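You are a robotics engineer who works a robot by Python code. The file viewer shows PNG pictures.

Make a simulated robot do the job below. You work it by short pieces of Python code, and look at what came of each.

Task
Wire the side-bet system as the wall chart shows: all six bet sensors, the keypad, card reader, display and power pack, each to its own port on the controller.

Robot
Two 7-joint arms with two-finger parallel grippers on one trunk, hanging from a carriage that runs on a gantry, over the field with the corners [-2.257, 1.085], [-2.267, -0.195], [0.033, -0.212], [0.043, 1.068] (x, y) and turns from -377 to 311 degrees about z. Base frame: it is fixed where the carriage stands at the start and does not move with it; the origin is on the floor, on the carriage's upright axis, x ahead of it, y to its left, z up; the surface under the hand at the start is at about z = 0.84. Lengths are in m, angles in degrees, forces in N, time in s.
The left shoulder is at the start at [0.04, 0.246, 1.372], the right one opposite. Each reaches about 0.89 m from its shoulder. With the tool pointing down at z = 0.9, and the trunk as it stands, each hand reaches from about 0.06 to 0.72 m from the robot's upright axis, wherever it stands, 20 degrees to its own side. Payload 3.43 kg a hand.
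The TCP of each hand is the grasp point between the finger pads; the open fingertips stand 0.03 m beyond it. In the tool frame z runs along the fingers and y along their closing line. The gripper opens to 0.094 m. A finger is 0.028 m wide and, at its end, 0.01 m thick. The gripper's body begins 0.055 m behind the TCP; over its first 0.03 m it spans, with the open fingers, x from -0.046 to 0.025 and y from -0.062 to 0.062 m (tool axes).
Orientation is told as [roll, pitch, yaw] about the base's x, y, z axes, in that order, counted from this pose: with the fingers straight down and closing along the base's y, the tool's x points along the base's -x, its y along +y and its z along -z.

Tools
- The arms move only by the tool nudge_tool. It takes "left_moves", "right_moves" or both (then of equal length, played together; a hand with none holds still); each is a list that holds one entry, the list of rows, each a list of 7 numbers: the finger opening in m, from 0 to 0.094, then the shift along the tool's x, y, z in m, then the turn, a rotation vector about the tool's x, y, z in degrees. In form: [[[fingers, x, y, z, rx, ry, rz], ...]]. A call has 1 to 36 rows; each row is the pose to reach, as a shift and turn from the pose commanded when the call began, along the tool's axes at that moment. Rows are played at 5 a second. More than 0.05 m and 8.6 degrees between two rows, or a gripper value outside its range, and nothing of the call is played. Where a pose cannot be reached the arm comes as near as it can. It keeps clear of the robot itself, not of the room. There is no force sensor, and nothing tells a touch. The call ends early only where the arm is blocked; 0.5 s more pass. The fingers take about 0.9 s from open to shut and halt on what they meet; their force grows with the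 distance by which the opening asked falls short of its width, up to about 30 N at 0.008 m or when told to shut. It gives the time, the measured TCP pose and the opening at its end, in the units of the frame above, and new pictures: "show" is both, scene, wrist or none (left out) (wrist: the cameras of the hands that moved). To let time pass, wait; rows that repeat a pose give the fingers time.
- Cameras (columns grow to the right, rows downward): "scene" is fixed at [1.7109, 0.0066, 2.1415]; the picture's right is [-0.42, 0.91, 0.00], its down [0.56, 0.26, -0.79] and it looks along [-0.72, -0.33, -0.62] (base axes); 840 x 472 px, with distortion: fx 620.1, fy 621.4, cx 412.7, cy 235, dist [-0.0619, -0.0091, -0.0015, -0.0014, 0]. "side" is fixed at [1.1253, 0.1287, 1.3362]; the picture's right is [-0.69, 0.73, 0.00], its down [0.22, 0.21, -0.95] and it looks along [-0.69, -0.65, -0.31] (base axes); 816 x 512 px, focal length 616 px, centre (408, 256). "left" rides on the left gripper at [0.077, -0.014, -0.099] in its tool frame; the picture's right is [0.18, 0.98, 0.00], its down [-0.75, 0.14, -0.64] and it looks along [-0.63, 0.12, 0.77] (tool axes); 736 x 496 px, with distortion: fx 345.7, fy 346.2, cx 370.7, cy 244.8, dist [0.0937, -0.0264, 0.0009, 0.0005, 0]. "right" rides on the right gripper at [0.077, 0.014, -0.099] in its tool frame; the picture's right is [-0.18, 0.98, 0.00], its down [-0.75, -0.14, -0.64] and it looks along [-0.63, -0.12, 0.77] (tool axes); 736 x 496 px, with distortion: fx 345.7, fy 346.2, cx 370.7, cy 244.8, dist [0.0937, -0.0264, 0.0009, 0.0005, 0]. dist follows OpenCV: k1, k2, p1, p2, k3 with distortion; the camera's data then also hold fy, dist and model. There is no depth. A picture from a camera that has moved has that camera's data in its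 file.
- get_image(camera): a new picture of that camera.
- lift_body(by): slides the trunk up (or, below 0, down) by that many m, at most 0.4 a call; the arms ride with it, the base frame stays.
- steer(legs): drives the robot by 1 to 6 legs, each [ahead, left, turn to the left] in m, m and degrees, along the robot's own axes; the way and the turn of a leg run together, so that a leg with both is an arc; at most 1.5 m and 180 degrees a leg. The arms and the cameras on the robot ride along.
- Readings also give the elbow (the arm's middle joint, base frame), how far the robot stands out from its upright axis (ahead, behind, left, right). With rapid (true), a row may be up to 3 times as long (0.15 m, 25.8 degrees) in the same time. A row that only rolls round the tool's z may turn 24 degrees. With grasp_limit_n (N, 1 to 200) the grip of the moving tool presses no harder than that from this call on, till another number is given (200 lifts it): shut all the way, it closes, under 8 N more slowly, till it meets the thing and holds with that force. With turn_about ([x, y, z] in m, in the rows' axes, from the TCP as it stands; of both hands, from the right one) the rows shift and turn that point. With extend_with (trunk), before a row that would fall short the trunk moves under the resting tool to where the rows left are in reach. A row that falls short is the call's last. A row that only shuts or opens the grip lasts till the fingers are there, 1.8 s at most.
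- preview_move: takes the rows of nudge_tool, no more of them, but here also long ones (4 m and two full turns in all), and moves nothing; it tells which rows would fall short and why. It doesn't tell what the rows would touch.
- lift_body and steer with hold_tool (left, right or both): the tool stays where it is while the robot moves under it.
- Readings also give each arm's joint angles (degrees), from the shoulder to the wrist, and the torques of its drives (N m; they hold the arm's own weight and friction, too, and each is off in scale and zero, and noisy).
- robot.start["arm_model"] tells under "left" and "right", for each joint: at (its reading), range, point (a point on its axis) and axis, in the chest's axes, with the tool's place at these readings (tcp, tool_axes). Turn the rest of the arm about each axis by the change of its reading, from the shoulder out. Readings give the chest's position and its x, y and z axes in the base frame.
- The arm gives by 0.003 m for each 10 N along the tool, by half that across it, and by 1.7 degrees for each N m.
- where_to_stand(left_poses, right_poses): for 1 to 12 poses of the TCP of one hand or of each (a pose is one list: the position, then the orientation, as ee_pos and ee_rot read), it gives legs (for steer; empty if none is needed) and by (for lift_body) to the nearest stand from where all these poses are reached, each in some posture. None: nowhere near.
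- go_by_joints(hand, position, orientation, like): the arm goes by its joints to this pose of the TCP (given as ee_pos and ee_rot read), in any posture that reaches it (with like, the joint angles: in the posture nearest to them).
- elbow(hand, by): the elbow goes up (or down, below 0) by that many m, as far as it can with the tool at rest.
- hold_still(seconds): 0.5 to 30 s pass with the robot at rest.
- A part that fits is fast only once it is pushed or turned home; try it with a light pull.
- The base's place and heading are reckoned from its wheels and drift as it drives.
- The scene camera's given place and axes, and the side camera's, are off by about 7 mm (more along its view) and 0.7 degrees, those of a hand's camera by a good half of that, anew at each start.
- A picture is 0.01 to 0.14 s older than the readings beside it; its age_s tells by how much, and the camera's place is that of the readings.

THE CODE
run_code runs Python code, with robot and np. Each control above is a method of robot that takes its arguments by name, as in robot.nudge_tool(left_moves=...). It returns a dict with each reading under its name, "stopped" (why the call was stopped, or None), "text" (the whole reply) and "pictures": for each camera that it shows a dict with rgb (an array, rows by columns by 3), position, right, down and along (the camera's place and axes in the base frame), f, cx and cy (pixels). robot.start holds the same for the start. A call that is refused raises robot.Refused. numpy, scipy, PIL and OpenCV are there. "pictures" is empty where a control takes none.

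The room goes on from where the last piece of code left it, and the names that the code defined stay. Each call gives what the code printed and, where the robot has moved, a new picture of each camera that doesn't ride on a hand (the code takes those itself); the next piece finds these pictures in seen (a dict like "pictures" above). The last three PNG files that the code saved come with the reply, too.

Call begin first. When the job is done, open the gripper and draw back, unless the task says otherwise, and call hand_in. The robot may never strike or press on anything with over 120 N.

Request:
begin()

```text
The code runs in /workdir/runs/start0.
clock: 0.0
left_ee_pos: [0.3857, -0.0691, 1.2155]
left_ee_rot: [0.0, 0.0, 0.0]
left_opening: 0.094
left_joint angles: [129.2, -2.1, -111.7, 102.3, -58.6, 33.5, -163.7]
left_joint torques: [12.97, 6.01, 8.48, -3.34, -0.17, 0.06, 0.18]
left_elbow: [0.3089, 0.2066, 1.575]
right_ee_pos: [0.3408, -0.4121, 1.1374]
right_ee_rot: [0.0, -0.1, -0.1]
right_opening: 0.0938
right_joint angles: [-18.9, 108.8, 14.4, 128.3, -74.6, 10.5, 135.2]
right_joint torques: [8.34, 12.61, 8.03, -1.75, 0.14, -0.15, -0.07]
right_elbow: [0.1052, -0.563, 1.4734]
trunk travel left (down, up): [-0.525, 0.256]
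robot x, y, heading: [0.0012, -0.0014, -0.2]
stands out: [0.436, 0.094, 0.31, 0.646]
chest position: [0.0002, -0.0, 1.3715]
chest axes: [[1.0, 0.0, 0.0], [0.0, 1.0, 0.0], [0.0, 0.0, 1.0]]
at 0 s; pictures: scene, side
```

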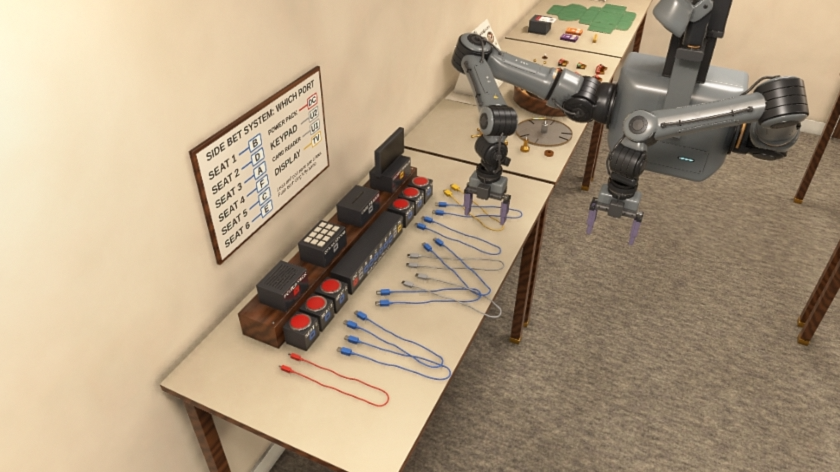

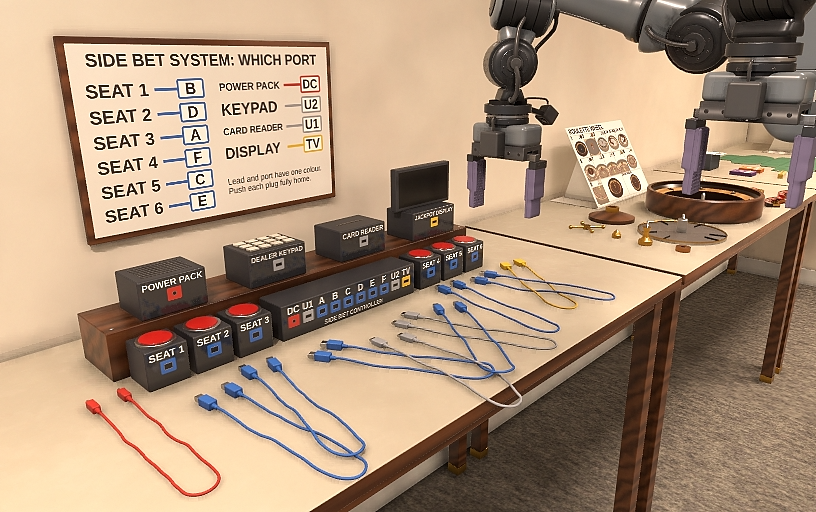

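```python
import json, time
from PIL import Image
s=robot.start
for k,v in s.items():
    if k=='pictures':
        for c,p in v.items():
            print(c,{a:(b if a!='rgb' else b.shape) for a,b in p.items()})
    else: print(k,v)
for c in ['left','right']:
    r=robot.get_image(camera=c)
    p=r['pictures'][c]
    print(c,{a:(b if a!='rgb' else b.shape) for a,b in p.items()})
    Image.fromarray(p['rgb']).save(c+'.png')
im=Image.fromarray(s['pictures']['side']['rgb']); im.resize((1632,1024),Image.LANCZOS).save('side2.png')
```

```text
stopped None
text clock: 0.0
left_ee_pos: [0.3857, -0.0691, 1.2155]
left_ee_rot: [0.0, 0.0, 0.0]
left_opening: 0.094
left_joint angles: [129.2, -2.1, -111.7, 102.3, -58.6, 33.5, -163.7]
left_joint torques: [12.97, 6.01, 8.48, -3.34, -0.17, 0.06, 0.18]
left_elbow: [0.3089, 0.2066, 1.575]
right_ee_pos: [0.3408, -0.4121, 1.1374]
right_ee_rot: [0.0, -0.1, -0.1]
right_opening: 0.0938
right_joint angles: [-18.9, 108.8, 14.4, 128.3, -74.6, 10.5, 135.2]
right_joint torques: [8.34, 12.61, 8.03, -1.75, 0.14, -0.15, -0.07]
right_elbow: [0.1052, -0.563, 1.4734]
trunk travel left (down, up): [-0.525, 0.256]
robot x, y, heading: [0.0012, -0.0014, -0.2]
stands out: [0.436, 0.094, 0.31, 0.646]
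chest position: [0.0002, -0.0, 1.3715]
chest axes: [[1.0, 0.0, 0.0], [0.0, 1.0, 0.0], [0.0, 0.0, 1.0]]
clock 0.0
left_ee_pos [0.3857, -0.0691, 1.2155]
left_ee_rot [0.0, 0.0, 0.0]
left_opening 0.094
left_joint angles [129.2, -2.1, -111.7, 102.3, -58.6, 33.5, -163.7]
left_joint torques [12.97, 6.01, 8.48, -3.34, -0.17, 0.06, 0.18]
left_elbow [0.3089, 0.2066, 1.575]
right_ee_pos [0.3408, -0.4121, 1.1374]
right_ee_rot [0.0, -0.1, -0.1]
right_opening 0.0938
right_joint angles [-18.9, 108.8, 14.4, 128.3, -74.6, 10.5, 135.2]
right_joint torques [8.34, 12.61, 8.03, -1.75, 0.14, -0.15, -0.07]
right_elbow [0.1052, -0.563, 1.4734]
trunk travel left (down, up) [-0.525, 0.256]
robot x, y, heading [0.0012, -0.0014, -0.2]
stands out [0.436, 0.094, 0.31, 0.646]
chest position [0.0002, -0.0, 1.3715]
chest axes [[1.0, 0.0, 0.0], [0.0, 1.0, 0.0], [0.0, 0.0, 1.0]]
scene {'position': array([1.7109, 0.0066, 2.1415]), 'right': array([-0.4191,  0.908 ,  0.    ]), 'down': array([ 0.5595,  0.2582, -0.7876]), 'along': array([-0.7151, -0.33  , -0.6162]), 'f': 620.1, 'cx': 412.7, 'cy': 235.0, 'fy': 621.4, 'dist': array([-0.0619, -0.0091, -0.0015, -0.0014,  0.    ]), 'model': 'radial', 'age_s': 0.019, 'rgb': (472, 840, 3)}
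right {'position': array([ 0.2639, -0.3978,  1.2378]), 'right': array([ 1.857e-01,  9.826e-01, -7.000e-04]), 'down': array([ 0.753 , -0.1419,  0.6426]), 'along': array([ 0.6313, -0.1198, -0.7662]), 'f': 345.7, 'cx': 370.7, 'cy': 244.8, 'fy': 346.2, 'dist': array([ 0.0937, -0.0264,  0.0009,  0.0005,  0.    ]), 'model': 'radial', 'age_s': 0.023, 'rgb': (496, 736, 3)}
left {'position': array([ 0.3087, -0.0836,  1.3139]), 'right': array([-1.849e-01,  9.828e-01,  3.000e-04]), 'down': array([0.7543, 0.1417, 0.6411]), 'along': array([ 0.63  ,  0.1187, -0.7674]), 'f': 345.7, 'cx': 370.7, 'cy': 244.8, 'fy': 346.2, 'dist': array([ 0.0937, -0.0264,  0.0009,  0.0005,  0.    ]), 'model': 'radial', 'age_s': 0.034, 'rgb': (496, 736, 3)}
side {'position': array([1.1253, 0.1287, 1.3362]), 'right': array([-0.6865,  0.7272,  0.    ]), 'down': array([ 0.2224,  0.2099, -0.9521]), 'along': array([-0.6923, -0.6536, -0.3058]), 'f': 616.0, 'cx': 408.0, 'cy': 256.0, 'age_s': 0.029, 'rgb': (512, 816, 3)}
arm_model {'left': {'at': [129.2, -2.12, -111.7, 102.27, -58.56, 33.5, -163.75], 'range': [[-66.0, 170.0], [-23.0, 147.0], [-147.0, 147.0], [2.0, 144.0], [-84.0, 84.0], [-115.0, 115.0], [-172.0, 172.0]], 'point': [[0.04, 0.1732, 0.0], [0.04, 0.2462, 0.0], [0.1187, 0.2424, 0.0642], [0.3089, 0.2046, 0.2043], [0.3446, -0.0573, 0.0983], [0.386, -0.0693, 0.0331], [0.386, -0.0693, -0.0219]], 'axis': [[0.0, -1.0, 0.0], [-0.632, 0.0, 0.775], [-0.7745, 0.037, -0.6315], [0.5978, 0.3696, -0.7114], [-0.8008, 0.2335, -0.5516], [0.2796, 0.9601, 0.0005], [0.0003, -0.0006, 1.0]], 'slides': [False, False, False, False, False, False, False], 'tcp': [0.3859, -0.0692, -0.1569], 'tool_axes': [[-1.0, -0.0003, 0.0003], [-0.0003, 1.0, 0.0006], [-0.0003, 0.0006, -1.0]]}, 'right': {'at': [-18.86, 108.82, 14.37, 128.3, -74.65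, 10.54, 135.21], 'range': [[-66.0, 170.0], [-23.0, 147.0], [-147.0, 147.0], [2.0, 144.0], [-84.0, 84.0], [-115.0, 115.0], [-172.0, 172.0]], 'point': [[0.04, -0.1732, 0.0], [0.04, -0.2462, 0.0], [0.0506, -0.3424, 0.031], [0.1064, -0.5644, 0.1006], [0.3304, -0.4022, 0.0326], [0.3405, -0.4123, -0.0442], [0.3405, -0.4124, -0.0992]], 'axis': [[0.0, -1.0, 0.0], [-0.9463, 0.0, 0.3232], [0.1043, -0.9466, 0.3052], [0.0616, 0.3125, 0.9479], [0.697, -0.6932, 0.1832], [0.7052, 0.709, -0.0002], [0.0001, -0.0004, -1.0]], 'slides': [False, False, False, False, False, False, False], 'tcp': [0.3405, -0.4124, -0.2342], 'tool_axes': [[-1.0, 0.001, -0.0001], [0.001, 1.0, -0.0004], [0.0001, -0.0004, -1.0]]}}
left {'position': array([ 0.3087, -0.0836,  1.3139]), 'right': array([-1.849e-01,  9.828e-01,  3.000e-04]), 'down': array([0.7543, 0.1417, 0.6411]), 'along': array([ 0.63  ,  0.1187, -0.7674]), 'f': 345.7, 'cx': 370.7, 'cy': 244.8, 'fy': 346.2, 'dist': array([ 0.0937, -0.0264,  0.0009,  0.0005,  0.    ]), 'model': 'radial', 'age_s': 0.034, 'rgb': (496, 736, 3)}
right {'position': array([ 0.2639, -0.3978,  1.2378]), 'right': array([ 1.857e-01,  9.826e-01, -7.000e-04]), 'down': array([ 0.753 , -0.1419,  0.6426]), 'along': array([ 0.6313, -0.1198, -0.7662]), 'f': 345.7, 'cx': 370.7, 'cy': 244.8, 'fy': 346.2, 'dist': array([ 0.0937, -0.0264,  0.0009,  0.0005,  0.    ]), 'model': 'radial', 'age_s': 0.023, 'rgb': (496, 736, 3)}
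at 0 s; pictures: left.png, right.png, side2.png
```

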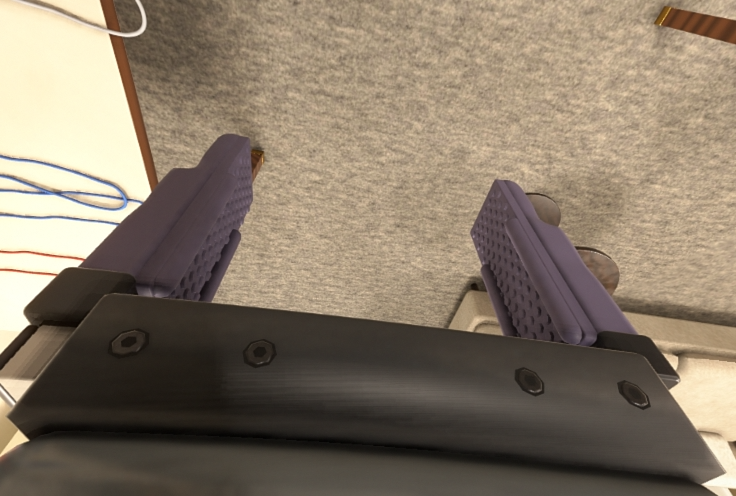

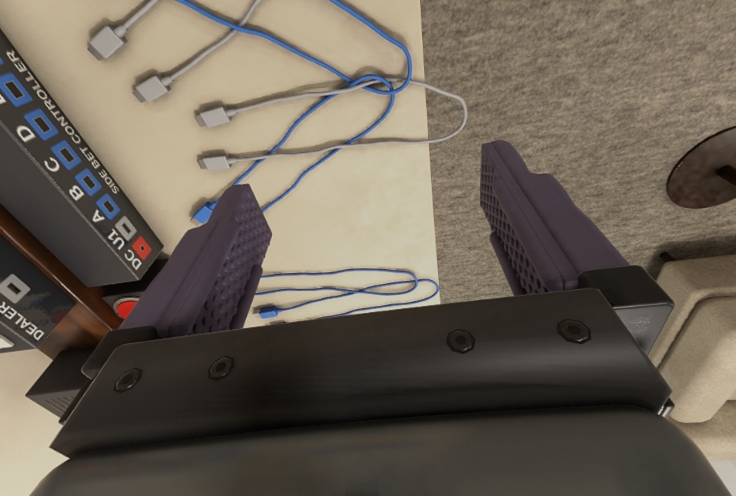

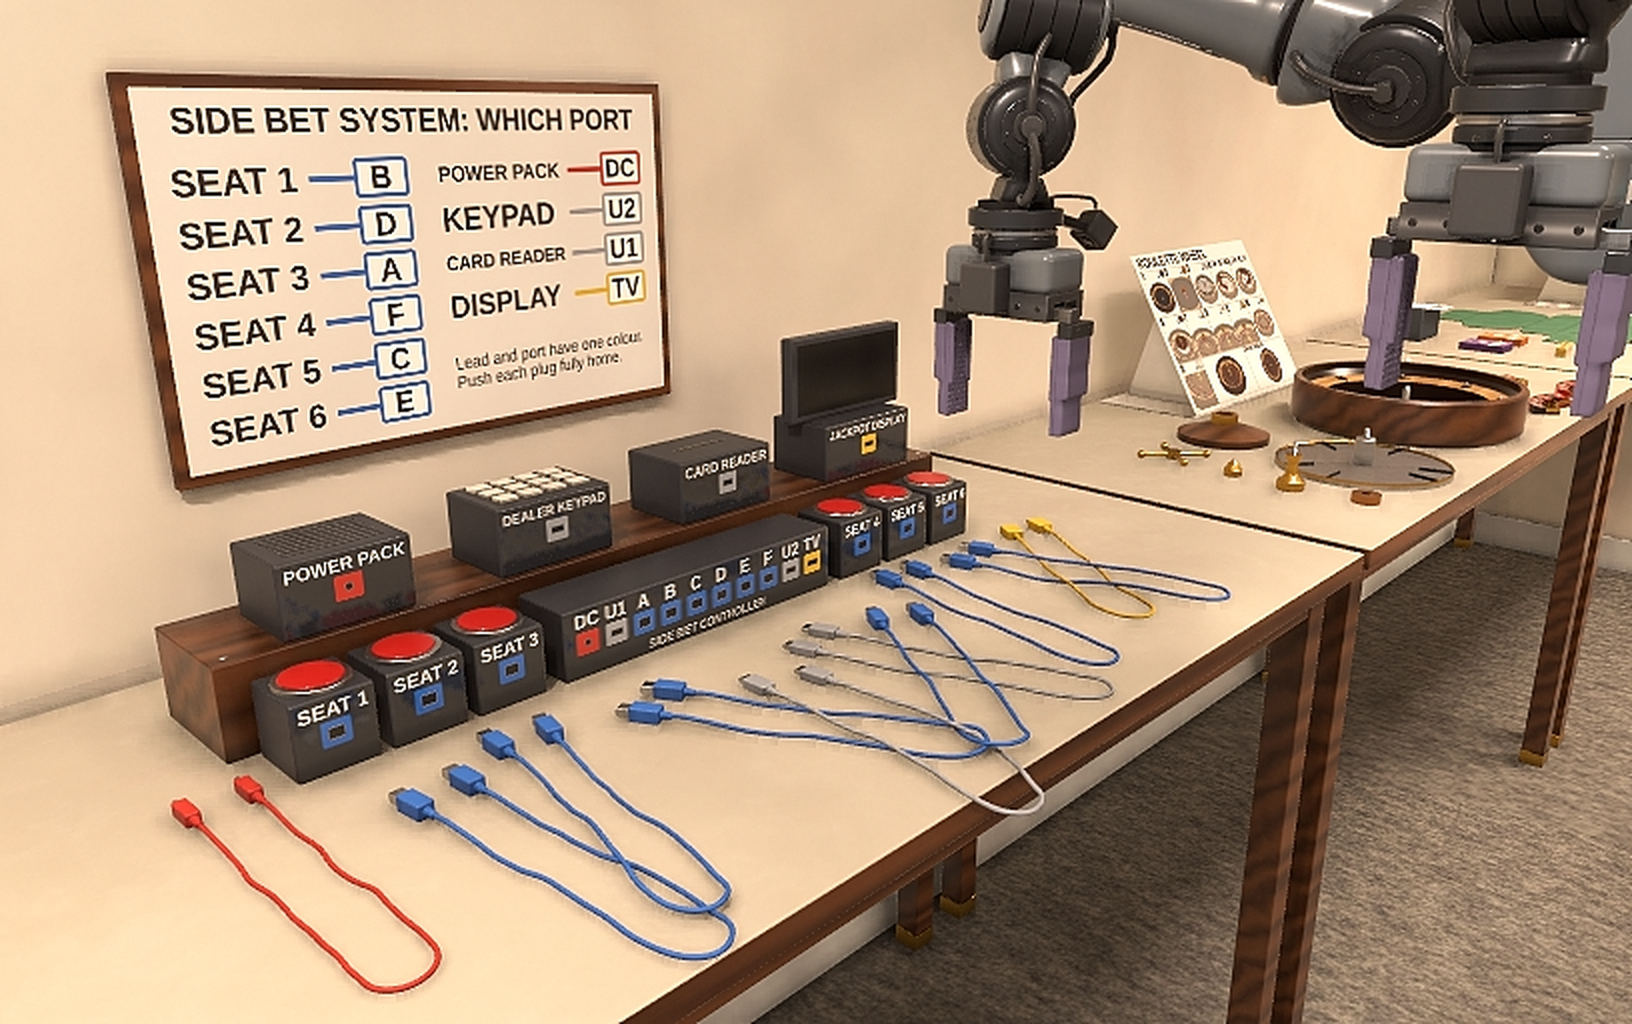

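```python
import cv2
from scipy.spatial.transform import Rotation as Rot
np.set_printoptions(precision=4,suppress=True,linewidth=160)
def camK(p):
    return np.array([[p['f'],0,p['cx']],[0,p.get('fy',p['f']),p['cy']],[0,0,1.]]), np.array(p.get('dist',np.zeros(5)),float)
def camR(p):
    M=np.array([p['right'],p['down'],p['along']],float).T
    u,_,vt=np.linalg.svd(M); return u@vt
def ray(p,uv):
    K,d=camK(p)
    n=cv2.undistortPointsIter(np.array(uv,float).reshape(-1,1,2),K,d,None,None,(cv2.TERM_CRITERIA_COUNT|cv2.TERM_CRITERIA_EPS,50,1e-10)).reshape(-1,2)
    v=np.c_[n,np.ones(len(n))]@camR(p).T
    v/=np.linalg.norm(v,axis=1)[:,None]
    return v if np.ndim(uv)>1 else v[0]
def proj(p,X):
    K,d=camK(p)
    Xc=(np.array(X,float).reshape(-1,3)-p['position'])@camR(p)
    x=Xc[:,0]/Xc[:,2]; y=Xc[:,1]/Xc[:,2]; r2=x*x+y*y
    k1,k2,p1,p2,k3=d
    c=1+k1*r2+k2*r2*r2+k3*r2**3
    xd=x*c+2*p1*x*y+p2*(r2+2*x*x); yd=y*c+p1*(r2+2*y*y)+2*p2*x*y
    uv=np.c_[K[0,0]*xd+K[0,2],K[1,1]*yd+K[1,2]]
    uv[(Xc[:,2]<=0)|(r2>3.0)]=-1e4
    return uv if np.ndim(X)>1 else uv[0]
def onplane(p,uv,val,ax=2):
    v=ray(p,uv); o=np.array(p['position'])
    t=(val-o[ax])/v[...,ax]
    return o+v*t[...,None] if np.ndim(uv)>1 else o+v*t
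def tri(obs):
    A=np.zeros((3,3));b=np.zeros(3)
    for p,uv in obs:
        v=ray(p,uv);M=np.eye(3)-np.outer(v,v);A+=M;b+=M@p['position']
    X=np.linalg.solve(A,b)
    return X,[np.round(proj(p,X)-uv,1) for p,uv in obs]
S0=robot.start['pictures']
sc,sd=S0['scene'],S0['side']
for n,a,b in [('red1',(285,369),(92,406)),('red2',(295,357),(124,395)),('blue1',(345,351),(207,402)),('yel',(456,187),(519,263)),('seat1 top',(300,322),(154,338)),('seat6top',(421,182),(464,240)),('pp',(297,291),(174,293))]:
    print(n,tri([(sc,a),(sd,b)]))
def topview(p,z,x0,x1,y0,y1,res=0.001):
    # picture: right = -x, down = +y (as seen from the robot facing the wall)
    xs=np.arange(x1,x0,-res); ys=np.arange(y0,y1,res)
    XX,YY=np.meshgrid(xs,ys)
    uv=proj(p,np.c_[XX.ravel(),YY.ravel(),np.full(XX.size,z)]).astype(np.float32)
    return cv2.remap(p['rgb'],uv[:,0].reshape(XX.shape),uv[:,1].reshape(XX.shape),cv2.INTER_CUBIC)
def grid(img,x0,x1,y0,y1,res,step=0.1):
    img=img.copy()
    for x in np.arange(np.ceil(x0/step)*step,x1,step):
        c=int((x1-x)/res); cv2.line(img,(c,0),(c,12),(0,160,0),1); cv2.putText(img,'%.2f'%x,(c+2,24),0,0.45,(0,120,0),1)
    for y in np.arange(np.ceil(y0/step)*step,y1,step):
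        r=int((y-y0)/res); cv2.line(img,(0,r),(12,r),(0,160,0),1); cv2.putText(img,'%.2f'%y,(14,r+4),0,0.45,(0,120,0),1)
    return img
Image.fromarray(grid(topview(sd,0.845,-0.2,1.2,-0.95,-0.25),-0.2,1.2,-0.95,-0.25,0.001)).save('a.png')
Image.fromarray(grid(topview(sc,0.845,-0.2,1.2,-0.95,-0.25),-0.2,1.2,-0.95,-0.25,0.001)).save('b.png')
```

```text
red1 (array([ 0.87  , -0.7562,  0.8453]), [array([ 0.6, -1.9]), array([-2.6,  3. ])])
red2 (array([ 0.8234, -0.7549,  0.8448]), [array([ 0.6, -1.6]), array([-2.2,  2.5])])
blue1 (array([ 0.7493, -0.6399,  0.848 ]), [array([ 0.6, -1.6]), array([-2.2,  2.5])])
yel (array([-0.1051, -0.6559,  0.859 ]), [array([-0.5,  0.4]), array([ 0.8, -0.5])])
seat1 top (array([ 0.7599, -0.7703,  0.9138]), [array([ 0.6, -1.4]), array([-1.9,  2. ])])
seat6top (array([-0.0004, -0.7497,  0.9196]), [array([ 0.2, -0.1]), array([-0.3,  0.2])])
pp (array([ 0.6997, -0.8123,  0.9617]), [array([ 0.7, -1.3]), array([-1.8,  1.7])])
at 0 s; pictures: a.png, b.png
```

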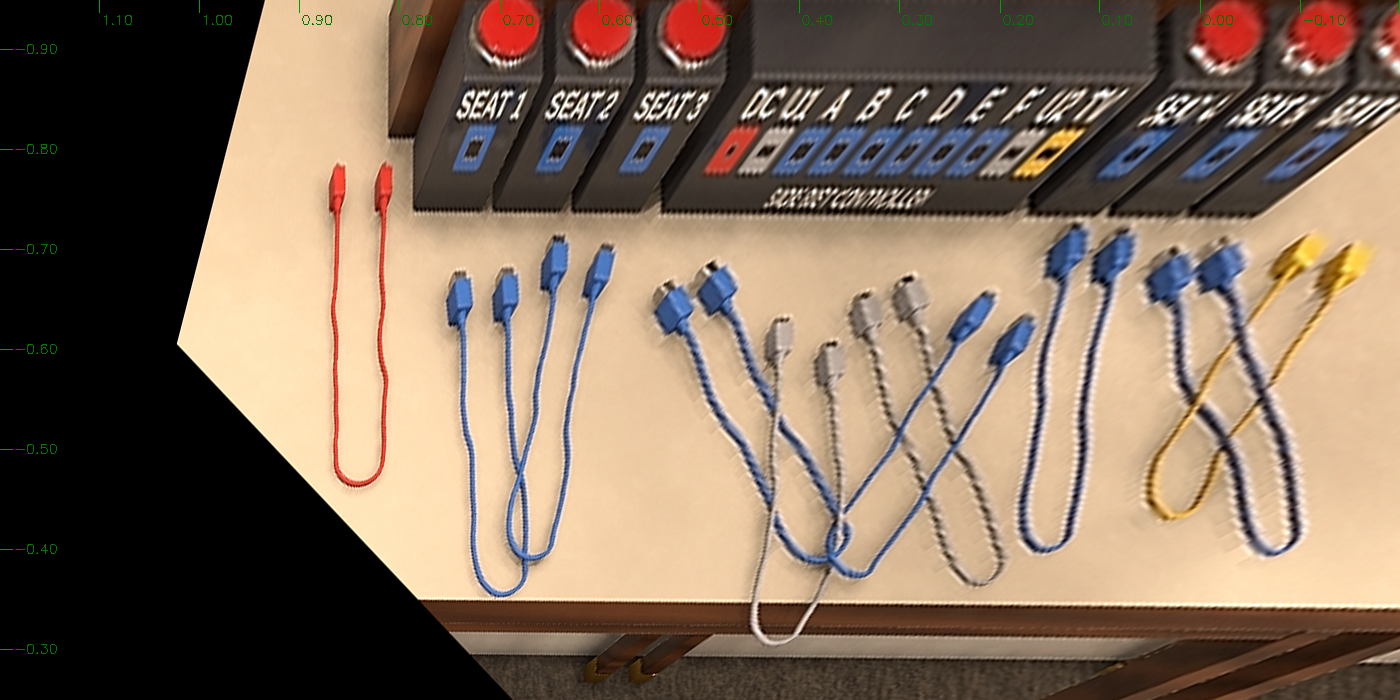

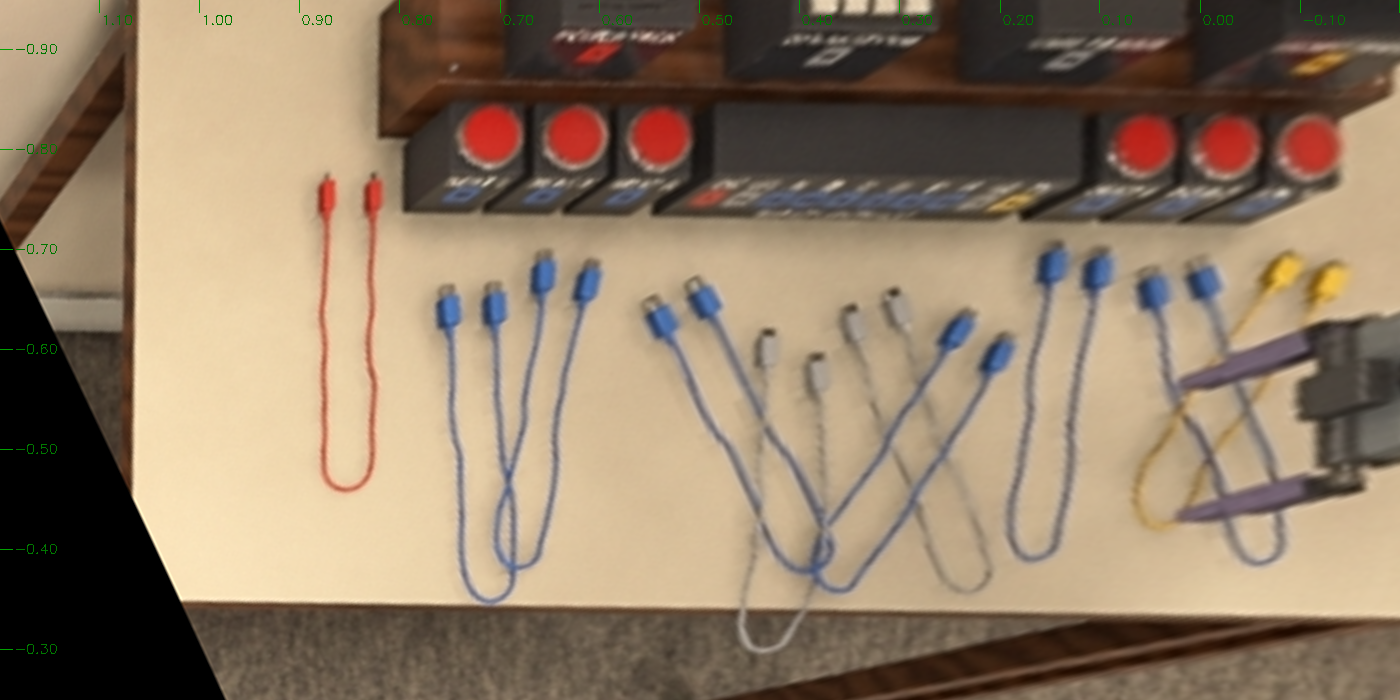

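```python
from scipy.optimize import least_squares
AM=robot.start['arm_model']
R0=np.diag([-1.,1,-1])
def rpy2R(rpy): return Rot.from_euler('xyz',rpy,degrees=True).as_matrix()@R0
def R2rpy(R): return Rot.from_matrix(R@R0.T).as_euler('xyz',degrees=True)
def fk(hand,q,chest,CA,pts=False):
    m=AM[hand];R=np.eye(3);t=np.zeros(3);P=[]
    for i in range(7):
        p=np.array(m['point'][i]);a=np.array(m['axis'][i]);a=a/np.linalg.norm(a)
        P.append(R@p+t)
        Ri=Rot.from_rotvec(a*np.radians(q[i]-m['at'][i])).as_matrix()
        t=R@(p-Ri@p)+t;R=R@Ri
    X=R@np.array(m['tcp'])+t;T=R@np.array(m['tool_axes']).T
    if pts: return np.array(P+[X])@CA.T+chest
    return CA@X+chest,CA@T
def Rz(d): return Rot.from_euler('z',d,degrees=True).as_matrix()
def Rx(d): return Rot.from_euler('x',d,degrees=True).as_matrix()
def Ry(d): return Rot.from_euler('y',d,degrees=True).as_matrix()
def toolR(yaw=0,tilt=0,roll=0):
    # yaw 0: plug points to -y; camera on the +y side; tilt>0 leans the wrist back to +y
    B=np.array([[0,1,0],[1,0,0],[0,0,-1.]]).T
    return Rz(yaw)@Ry(roll)@Rx(-tilt)@B
print(toolR(0,30),R2rpy(toolR(0,30)))
def ik(hand,X,R,chest,CA,q0,w=0.002):
    rg=np.array(AM[hand]['range'])
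    mid=rg.mean(1);half=(rg[:,1]-rg[:,0])/2
    def f(q):
        x,r=fk(hand,q,chest,CA)
        return np.r_[(x-X)*10,Rot.from_matrix(r@R.T).as_rotvec()*2,w*((q-mid)/half)**3*5]
    s=least_squares(f,np.clip(q0,rg[:,0]+1,rg[:,1]-1),bounds=(rg[:,0],rg[:,1]),x_scale=50,max_nfev=60)
    x,r=fk(hand,s.x,chest,CA)
    return s.x,np.linalg.norm(x-X),np.degrees(np.linalg.norm(Rot.from_matrix(r@R.T).as_rotvec())),np.min(np.minimum(s.x-rg[:,0],rg[:,1]-s.x))
print(fk('left',AM['left']['at'],np.array([0,0,1.3715]),np.eye(3),True))
print(tri([(sc,(191,151)),(sd,(54,37))]),tri([(sc,(320,66)),(sd,(329,42))]),tri([(sc,(402,128)),(sd,(449,161))]))
for tilt in (0,30):
    L=[list(X)+list(R2rpy(toolR(0,tilt))) for X in ([0.76,-0.71,0.885],[0.7,-0.79,0.97],[0.75,-0.63,0.86],[0.0,-0.71,0.885],[0.05,-0.79,0.97],[-0.1,-0.65,0.86])]
    print(robot.where_to_stand(left_poses=L)['text'])
```

```text
[[ 0.     1.     0.   ]
 [ 0.866  0.    -0.5  ]
 [-0.5    0.    -0.866]] [  0. -30. -90.]
[[ 0.04    0.1732  1.3715]
 [ 0.04    0.2462  1.3715]
 [ 0.1187  0.2424  1.4357]
 [ 0.3089  0.2046  1.5758]
 [ 0.3446 -0.0573  1.4698]
 [ 0.386  -0.0693  1.4046]
 [ 0.386  -0.0693  1.3496]
 [ 0.3859 -0.0692  1.2146]]
(array([ 0.74  , -1.043 ,  1.3696]), [array([ 0., -0.]), array([-0.,  0.])]) (array([ 0.1665, -1.0238,  1.3716]), [array([-0.1,  0.1]), array([ 0.2, -0.1])]) (array([-0.0501, -0.845 ,  1.0923]), [array([ 0.7, -0.5]), array([-1.1,  0.6])])
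legs: None
by: None
legs: [[0.0334, -0.2088, 0.0], [0.0, 0.0, -90.0]]
by: -0.3
at 0 s; pictures: scene, side
```

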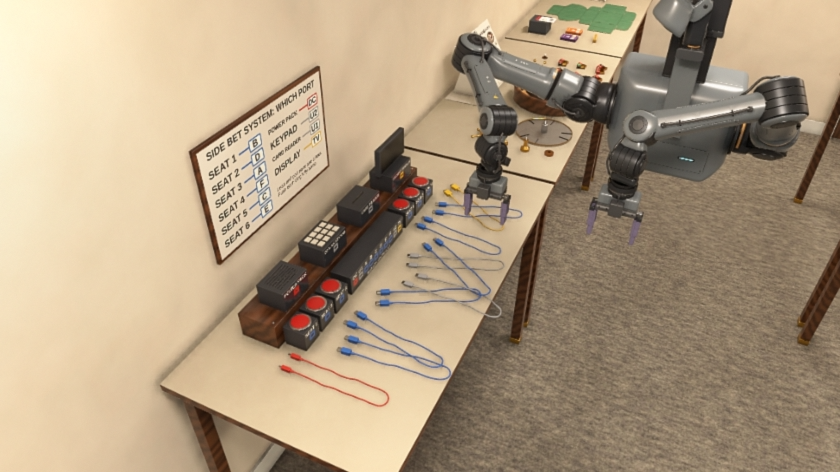

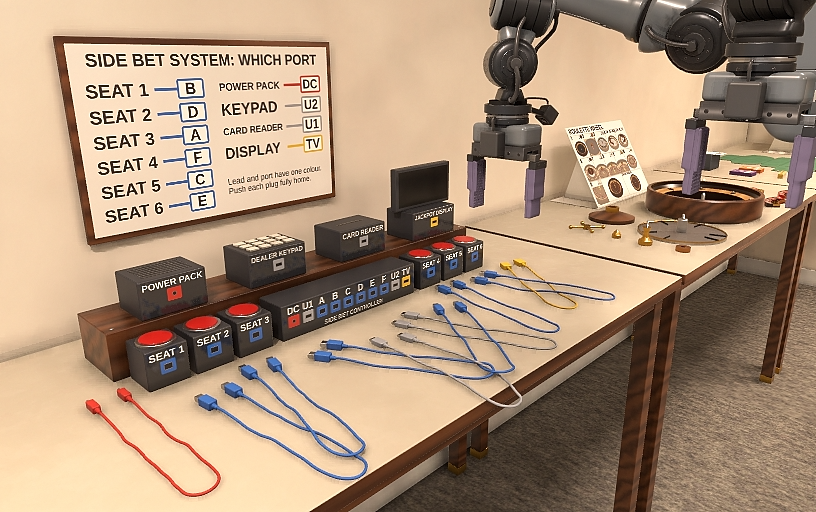

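```python
print([onplane(sc,uv,x,0) for uv in [(665,178),(720,178)] for x in (0.05,0.1,0.13)])
rng=np.random.default_rng(0)
def bestik(hand,X,R,chest,CA,n=6):
    rg=np.array(AM[hand]['range']);out=[]
    for i in range(n):
        q0=rng.uniform(rg[:,0]*0.7+rg[:,1]*0.3,rg[:,0]*0.3+rg[:,1]*0.7); q0[6]=rng.uniform(-150,150)
        out.append(ik(hand,np.array(X),R,chest,CA,q0))
    out.sort(key=lambda o:(round(o[1]+o[2]*0.003,3),-o[3]))
    return out[0]
t=time.time()
for cz in (1.15,1.25):
  for hd in (-90,):
    for tilt in (20,35):
        print('cz',cz,'hd',hd,'tilt',tilt)
        for X in ([0.87,-0.755,0.86],[0.76,-0.72,0.885],[0.7,-0.79,0.97],[0.35,-0.72,0.885],[0.35,-0.58,0.86],[0.0,-0.71,0.885],[-0.12,-0.65,0.86]):
            q,e,a,m=bestik('left',X,toolR(0,tilt),np.array([0.033,-0.21,cz]),Rz(hd),3)
            print('  ',X,np.round(q),round(e,4),round(a,1),round(m),fk('left',q,np.array([0.033,-0.21,cz]),Rz(hd),True)[3])
print(time.time()-t)
im=Image.fromarray(sc['rgb']).crop((440,0,840,300)).resize((1200,900),Image.LANCZOS);im.save('a.png')
```

```text
[array([0.05  , 0.0424, 1.1812]), array([0.1   , 0.0414, 1.2101]), array([0.13  , 0.0407, 1.2274]), array([0.05  , 0.184 , 1.2202]), array([0.1   , 0.1786, 1.2479]), array([0.13  , 0.1754, 1.2646])]
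cz 1.15 hd -90 tilt 20
   [0.87, -0.755, 0.86] [ 68.  49.  35.  10.  -0. -68. -58.] 0.0243 5.9 8 [ 0.5479 -0.4516  1.0957]
   [0.76, -0.72, 0.885] [  94.   69. -101.   42.  -68.   15.   67.] 0.0 0.0 16 [ 0.5849 -0.3994  1.1536]
   [0.7, -0.79, 0.97] [ 108.   57. -113.   38.  -73.   19.   74.] 0.0 0.0 11 [ 0.5477 -0.4525  1.2017]
   [0.35, -0.72, 0.885] [ 102.   60. -108.  113.  -69.  -13.  140.] 0.0 0.0 15 [ 0.559  -0.4411  1.1813]
   [0.35, -0.58, 0.86] [-40. 120.  20. 140. -49. -20. 153.] 0.0 0.0 4 [ 0.5678 -0.3867  1.2675]
   [0.0, -0.71, 0.885] [  33.   -3.  -47.  101.   20. -113.   28.] 0.0 0.0 2 [ 0.2405 -0.4528  0.8796]
   [-0.12, -0.65, 0.86] [  35.  -13.  -61.   91.   20. -110.   43.] 0.0 0.0 5 [ 0.1773 -0.4472  0.8922]
cz 1.15 hd -90 tilt 35
   [0.87, -0.755, 0.86] [  78.   58. -137.   10.   -0.   54.  113.] 0.0125 2.9 8 [ 0.556 -0.437  1.085]
   [0.76, -0.72, 0.885] [ 67.  83. -71.  61. -52.  12.  71.] 0.0 0.0 32 [ 0.6114 -0.3209  1.1305]
   [0.7, -0.79, 0.97] [ 95.  74. -89.  61. -62.   6.  78.] 0.0 0.0 22 [ 0.5971 -0.3708  1.1617]
   [0.35, -0.72, 0.885] [ 70.  68. -73. 121. -67. -33. 132.] 0.0 0.0 17 [ 0.5832 -0.3961  1.1054]
   [0.35, -0.58, 0.86] [ -1.  64.  -2. 144. -84. -45. 133.] 0.0012 0.2 0 [ 0.5833 -0.2789  1.0001]
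   [0.0, -0.71, 0.885] [  35.    6.  -57.  108.   14. -103.   43.] 0.0 0.0 12 [ 0.2895 -0.4575  0.8805]
   [-0.12, -0.65, 0.86] [  40.   -6.  -71.   97.   10. -104.   62.] 0.0 0.0 11 [ 0.2148 -0.4702  0.8988]
cz 1.25 hd -90 tilt 20
   [0.87, -0.755, 0.86] [  70.   53. -146.   10.   -0.   48.  120.] 0.0394 8.6 1 [ 0.5388 -0.4459  1.1499]
   [0.76, -0.72, 0.885] [ 39.  37.  49.  42. -46. -80. -13.] 0.0 0.0 35 [ 0.5025 -0.4275  1.0645]
   [0.7, -0.79, 0.97] [ 49.  31.  44.  50. -45. -92.  -6.] 0.0 0.0 23 [ 0.4698 -0.4778  1.084 ]
   [0.35, -0.72, 0.885] [ 67.  60. -81. 105. -67. -27. 128.] 0.0 0.0 17 [ 0.5563 -0.4338  1.1781]
   [0.35, -0.58, 0.86] [-15.   7.  -0. 130.  46. -98. -41.] 0.0 0.0 14 [ 0.3187 -0.1952  0.9165]
   [0.0, -0.71, 0.885] [ 25.  -1. -48.  95.  20. -99.  29.] 0.0 0.0 16 [ 0.2497 -0.4124  0.9525]
   [-0.12, -0.65, 0.86] [ 27. -11. -60.  84.   9. -97.  52.] 0.0 0.0 12 [ 0.19   -0.4135  0.9652]
cz 1.25 hd -90 tilt 35
   [0.87, -0.755, 0.86] [  63.   56. -123.   10.   -0.   44.  108.] 0.0299 6.1 8 [ 0.5446 -0.4318  1.1391]
   [0.76, -0.72, 0.885] [ 47.  76. -61.  54. -41.  14.  70.] 0.0 0.0 43 [ 0.6015 -0.3388  1.1868]
   [0.7, -0.79, 0.97] [ 45.  23.  57.  61. -47. -85. -13.] 0.0 0.0 30 [ 0.4372 -0.4747  1.0492]
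   [0.35, -0.72, 0.885] [ 33.  62. -47. 114. -53. -44. 110.] 0.0 0.0 30 [ 0.5685 -0.3642  1.1119]
   [0.35, -0.58, 0.86] [-25.  54.  -0. 133. -43. -54.  87.] 0.0 0.0 11 [ 0.5529 -0.1943  1.0556]
   [0.0, -0.71, 0.885] [ 29.  10. -60. 101.   6. -90.  55.] 0.0 0.0 25 [ 0.3094 -0.4297  0.9626]
   [-0.12, -0.65, 0.86] [ 36.  -3. -76.  88.   2. -91.  74.] 0.0 0.0 20 [ 0.2301 -0.4533  0.9816]
13.57301926612854
at 0 s; pictures: a.png
```

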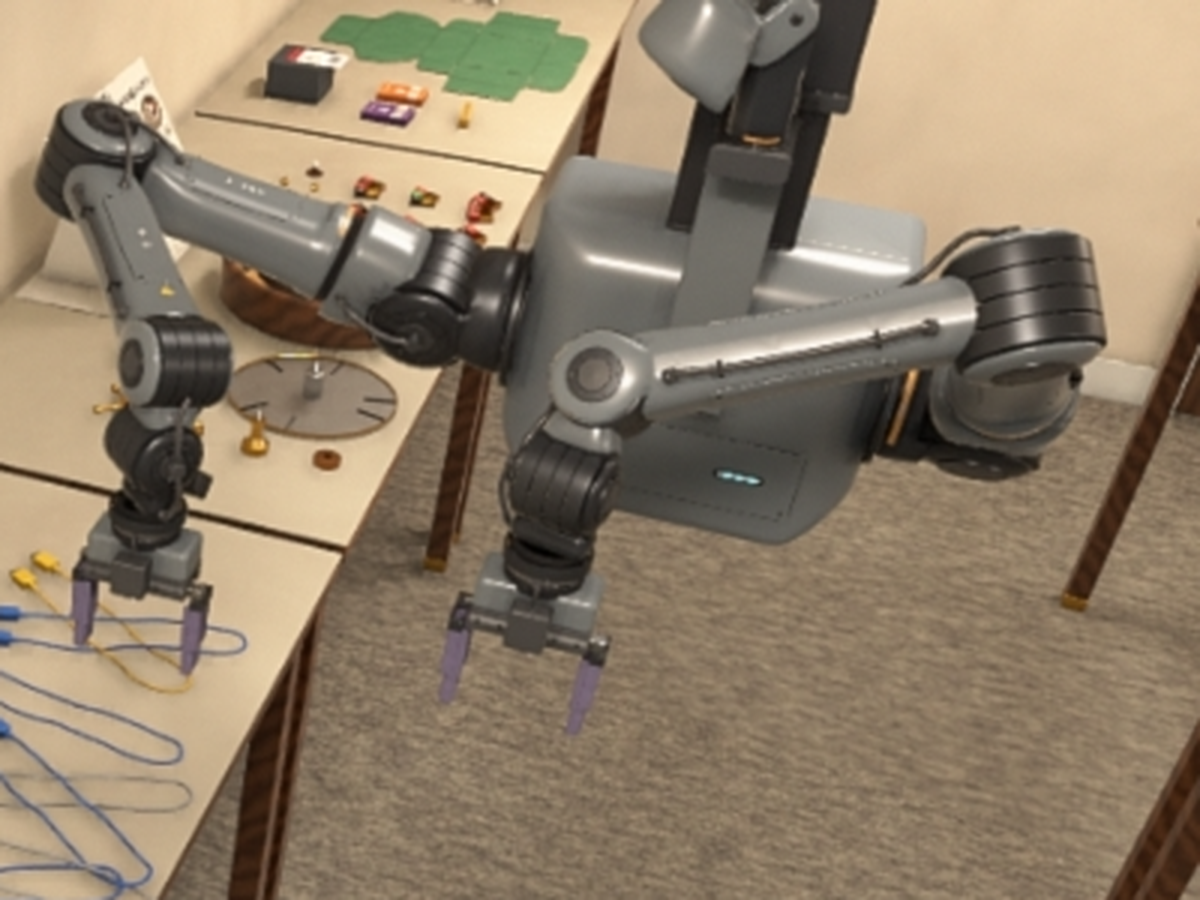

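```python
ST={}
def upd(r):
    global ST
    ST={k:v for k,v in r.items() if k not in('pictures',)}
    if r.get('stopped'): print('STOPPED',r['stopped'])
    return r
r=upd(robot.steer(legs=[[0,0,-90]]))
print(r['robot x, y, heading'])
r=upd(robot.steer(legs=[[0.2,0.03,0]]))
print(r['text'])
```

```text
[0.0035, 0.0007, -92.2]
clock: 6.0
left_ee_pos: [-0.0657, -0.584, 1.2144]
left_ee_rot: [0.0, 0.0, -92.6]
left_opening: 0.094
left_joint angles: [129.2, -2.1, -111.7, 102.3, -58.6, 33.5, -163.7]
left_joint torques: [13.82, 5.6, 7.45, -3.1, -0.08, -0.01, 0.11]
left_elbow: [0.2082, -0.5215, 1.575]
right_ee_pos: [-0.4065, -0.5237, 1.1376]
right_ee_rot: [0.0, -0.1, -92.7]
right_opening: 0.0938
right_joint angles: [-18.9, 108.8, 14.4, 128.3, -74.7, 10.5, 135.2]
right_joint torques: [8.35, 12.09, 8.08, -1.71, 0.15, -0.17, -0.05]
right_elbow: [-0.5451, -0.2805, 1.4723]
trunk travel left (down, up): [-0.525, 0.256]
robot x, y, heading: [0.0214, -0.2021, -92.6]
stands out: [0.436, 0.094, 0.31, 0.646]
chest position: [0.0201, -0.2023, 1.3714]
chest axes: [[-0.0456, -0.999, 0.0002], [0.999, -0.0456, 0.0], [0.0, 0.0002, 1.0]]
at 6 s; pictures: scene, side
```

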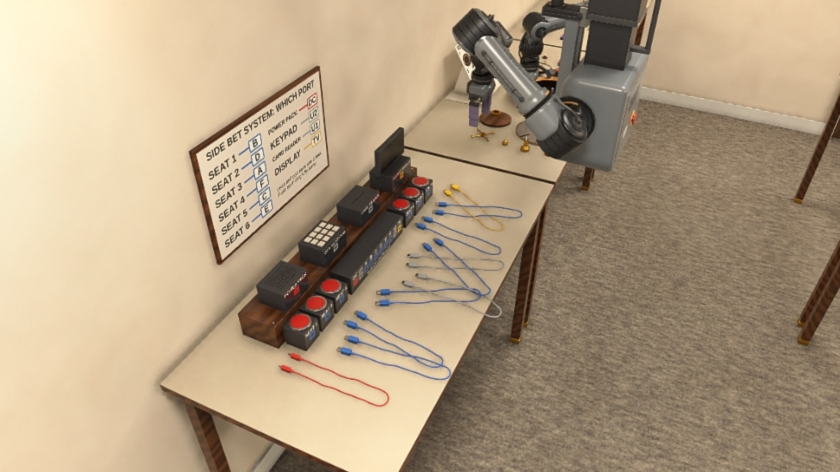

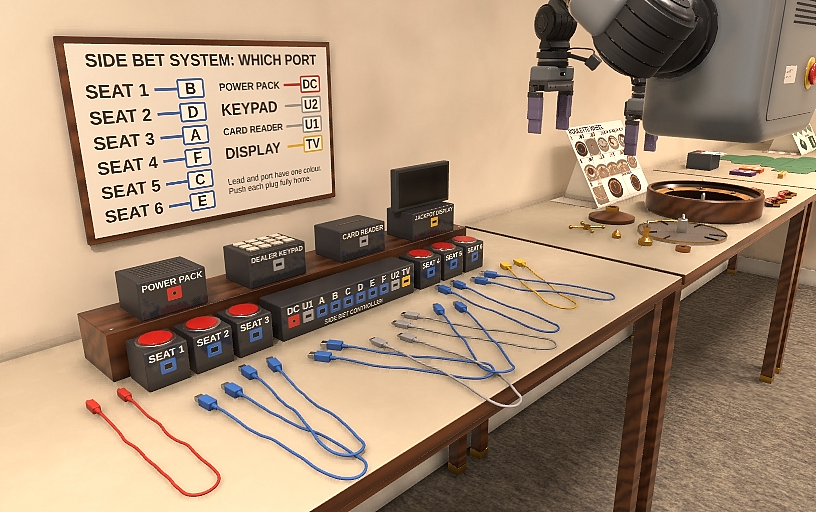

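```python
r=upd(robot.steer(legs=[[0.006,0.011,0]]))
print(r['robot x, y, heading'])
def pose(h): return np.array(ST[h+'_ee_pos'],float),rpy2R(ST[h+'_ee_rot'])
def joints(h): return np.array(ST[h+'_joint angles'],float)
def torq(h): return np.array(ST[h+'_joint torques'],float)
def chest(): return np.array(ST['chest position'],float),np.array(ST['chest axes'],float).T
OPEN={'left':0.094,'right':0.094}
def rows_to(h,wps,step=0.04,astep=7.0,start=None):
    # wps: list of (pos,R,opening); rows relative to the present pose
    p0,Ra=start if start is not None else pose(h)
    rows=[];pc,Rc,oc=p0,Ra,OPEN[h]
    for wp in wps:
        p,R,o=wp[:3]; st=wp[3] if len(wp)>3 else step
        p=pc if p is None else np.array(p,float); R=Rc if R is None else R; o=oc if o is None else o
        rv=Rot.from_matrix(Rc.T@R).as_rotvec()
        n=max(1,int(np.ceil(max(np.linalg.norm(p-pc)/st,np.degrees(np.linalg.norm(rv))/astep)-1e-9)))
        for i in range(1,n+1):
            pi=pc+(p-pc)*i/n;Ri=Rc@Rot.from_rotvec(rv*i/n).as_matrix()
            rows.append([float(o)]+[float(v) for v in Ra.T@(pi-p0)]+[float(v) for v in np.degrees(Rot.from_matrix(Ra.T@Ri).as_rotvec())])
        pc,Rc,oc=p,R,o
    return rows,oc
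def path(h,wps,step=0.04,astep=7.0,check=False,**kw):
    rows,oc=rows_to(h,wps,step,astep)
    if check:
        print(robot.preview_move(**{h+'_moves':[rows]})['text']);return
    r=upd(robot.nudge_tool(**{h+'_moves':[rows]},**kw));OPEN[h]=oc
    return r
def move(h,p=None,R=None,o=None,step=0.04,**kw):
    r=path(h,[(p,R,o)],step,**kw)
    if p is not None and r is not None:
        e=pose(h)[0]-np.array(p)
        if np.linalg.norm(e)>0.003: print('  pos error',e)
    return r
SHOTS=[]
def shot(h):
    r=upd(robot.get_image(camera=h));p=dict(r['pictures'][h])
    if h in('left','right'):
        p['tcp'],p['R']=pose(h);p['q']=joints(h);p['open']=ST[h+'_opening'];p['chest']=chest()
    p['hand']=h;p['id']=len(SHOTS);SHOTS.append(p);return p
def save(img,name,scale=1,box=None):
    if isinstance(img,dict): img=img['rgb']
    im=Image.fromarray(img)
    if box: im=im.crop(tuple(int(round(b)) for b in box))
    if scale!=1: im=im.resize((int(im.width*scale),int(im.height*scale)),Image.BICUBIC)
    im.save(name)
r=upd(robot.go_by_joints(hand='left',position=[0.35,-0.58,1.15],orientation=list(R2rpy(toolR(0,20))),like=[33,62,-47,114,-53,-44,110]))
print(r['text'])
save(shot('left'),'a.png',1.5)
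```

```text
[0.032, -0.2077, -92.5]
clock: 13.9
left_ee_pos: [0.3503, -0.5806, 1.1502]
left_ee_rot: [0.1, -20.0, -90.3]
left_opening: 0.094
left_joint angles: [105.7, 80.8, -98.7, 143.9, -83.7, -11.2, 154.9]
left_joint torques: [6.63, -2.27, 8.57, -0.04, 0.23, -0.45, 0.08]
left_elbow: [0.6011, -0.3569, 1.3921]
right_ee_pos: [-0.3958, -0.5299, 1.138]
right_ee_rot: [0.0, -0.1, -92.7]
right_opening: 0.0938
right_joint angles: [-19.0, 108.8, 14.3, 128.3, -74.5, 10.4, 135.2]
right_joint torques: [8.12, 12.87, 8.0, -1.81, 0.14, -0.12, -0.06]
right_elbow: [-0.5372, -0.2892, 1.4717]
trunk travel left (down, up): [-0.525, 0.256]
robot x, y, heading: [0.032, -0.2077, -92.5]
stands out: [0.395, 0.094, 0.644, 0.646]
chest position: [0.0327, -0.2083, 1.3729]
chest axes: [[-0.0456, -0.999, 0.0001], [0.999, -0.0456, -0.0001], [0.0001, 0.0001, 1.0]]
Traceback (most recent call last):
  File "code6", line 49, in <module>
    save(shot('left'),'a.png',1.5)
         ~~~~^^^^^^^^
  File "code6", line 39, in shot
    p['tcp'],p['R']=pose(h);p['q']=joints(h);p['open']=ST[h+'_opening'];p['chest']=chest()
                    ~~~~^^^
  File "code6", line 4, in pose
    def pose(h): return np.array(ST[h+'_ee_pos'],float),rpy2R(ST[h+'_ee_rot'])
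                                 ~~^^^^^^^^^^^^^
KeyError: 'left_ee_pos'
at 14 s; pictures: scene, side
```

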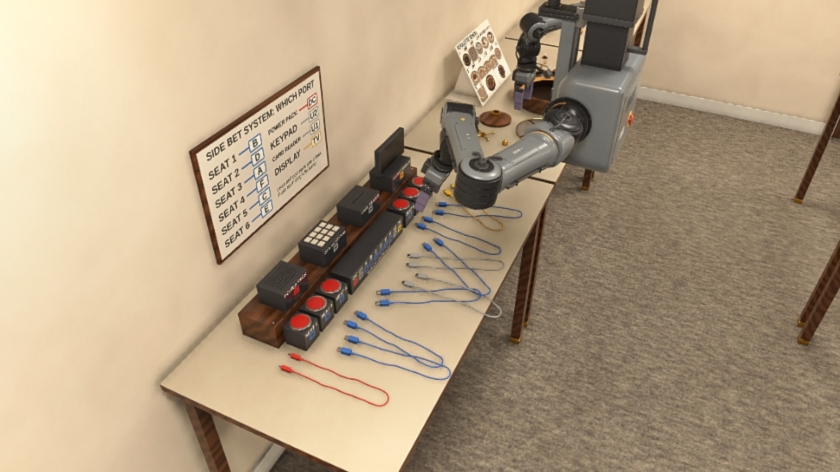

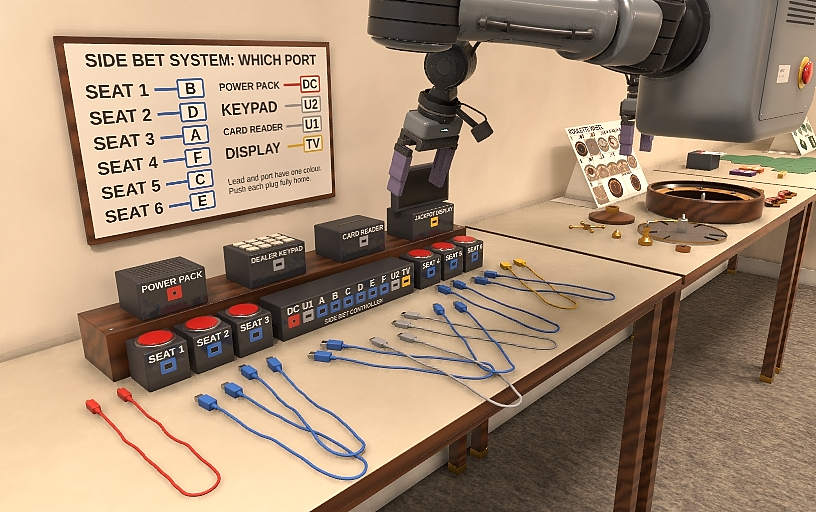

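```python
def upd(r):
    ST.update({k:v for k,v in r.items() if k!='pictures'})
    if r.get('stopped'): print('STOPPED',r['stopped'])
    return r
upd(robot.hold_still(seconds=0.5))
def shot(h):
    r=robot.get_image(camera=h);p=dict(r['pictures'][h])
    if h in('left','right'):
        p['tcp'],p['R']=pose(h);p['q']=joints(h);p['open']=ST[h+'_opening'];p['chest']=chest()
    p['hand']=h;p['id']=len(SHOTS);SHOTS.append(p);return p
save(shot('left'),'a.png',1.5)
r=move('left',[0.35,-0.62,0.98],toolR(0,10));print(r['text'])
save(shot('left'),'b.png',1.5)
```

```text
pos error [ 0.0011  0.003  -0.0004]
clock: 16.0
left_ee_pos: [0.3511, -0.617, 0.9796]
left_ee_rot: [0.0, -9.8, -89.7]
left_opening: 0.094
left_joint angles: [86.5, 68.0, -112.1, 119.5, -61.7, -21.0, 140.3]
left_joint torques: [10.82, 2.01, 9.69, 1.86, 0.25, -0.3, 0.13]
left_elbow: [0.5714, -0.4254, 1.3509]
right_ee_pos: [-0.3956, -0.5297, 1.1378]
right_ee_rot: [0.0, -0.1, -92.7]
right_opening: 0.0938
right_joint angles: [-19.0, 108.7, 14.5, 128.3, -74.7, 10.4, 135.2]
right_joint torques: [8.5, 11.87, 8.09, -1.91, 0.09, -0.16, -0.06]
right_elbow: [-0.5343, -0.2885, 1.4743]
left joints allow a turn about the tool's z of: [310.0, -30.0]
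trunk travel left (down, up): [-0.525, 0.256]
robot x, y, heading: [0.0321, -0.2076, -92.5]
stands out: [0.43, 0.094, 0.626, 0.646]
chest position: [0.0329, -0.2081, 1.3724]
chest axes: [[-0.0456, -0.999, -0.0001], [0.999, -0.0456, 0.0001], [-0.0001, -0.0001, 1.0]]
at 16 s; pictures: scene, side, a.png, b.png
```

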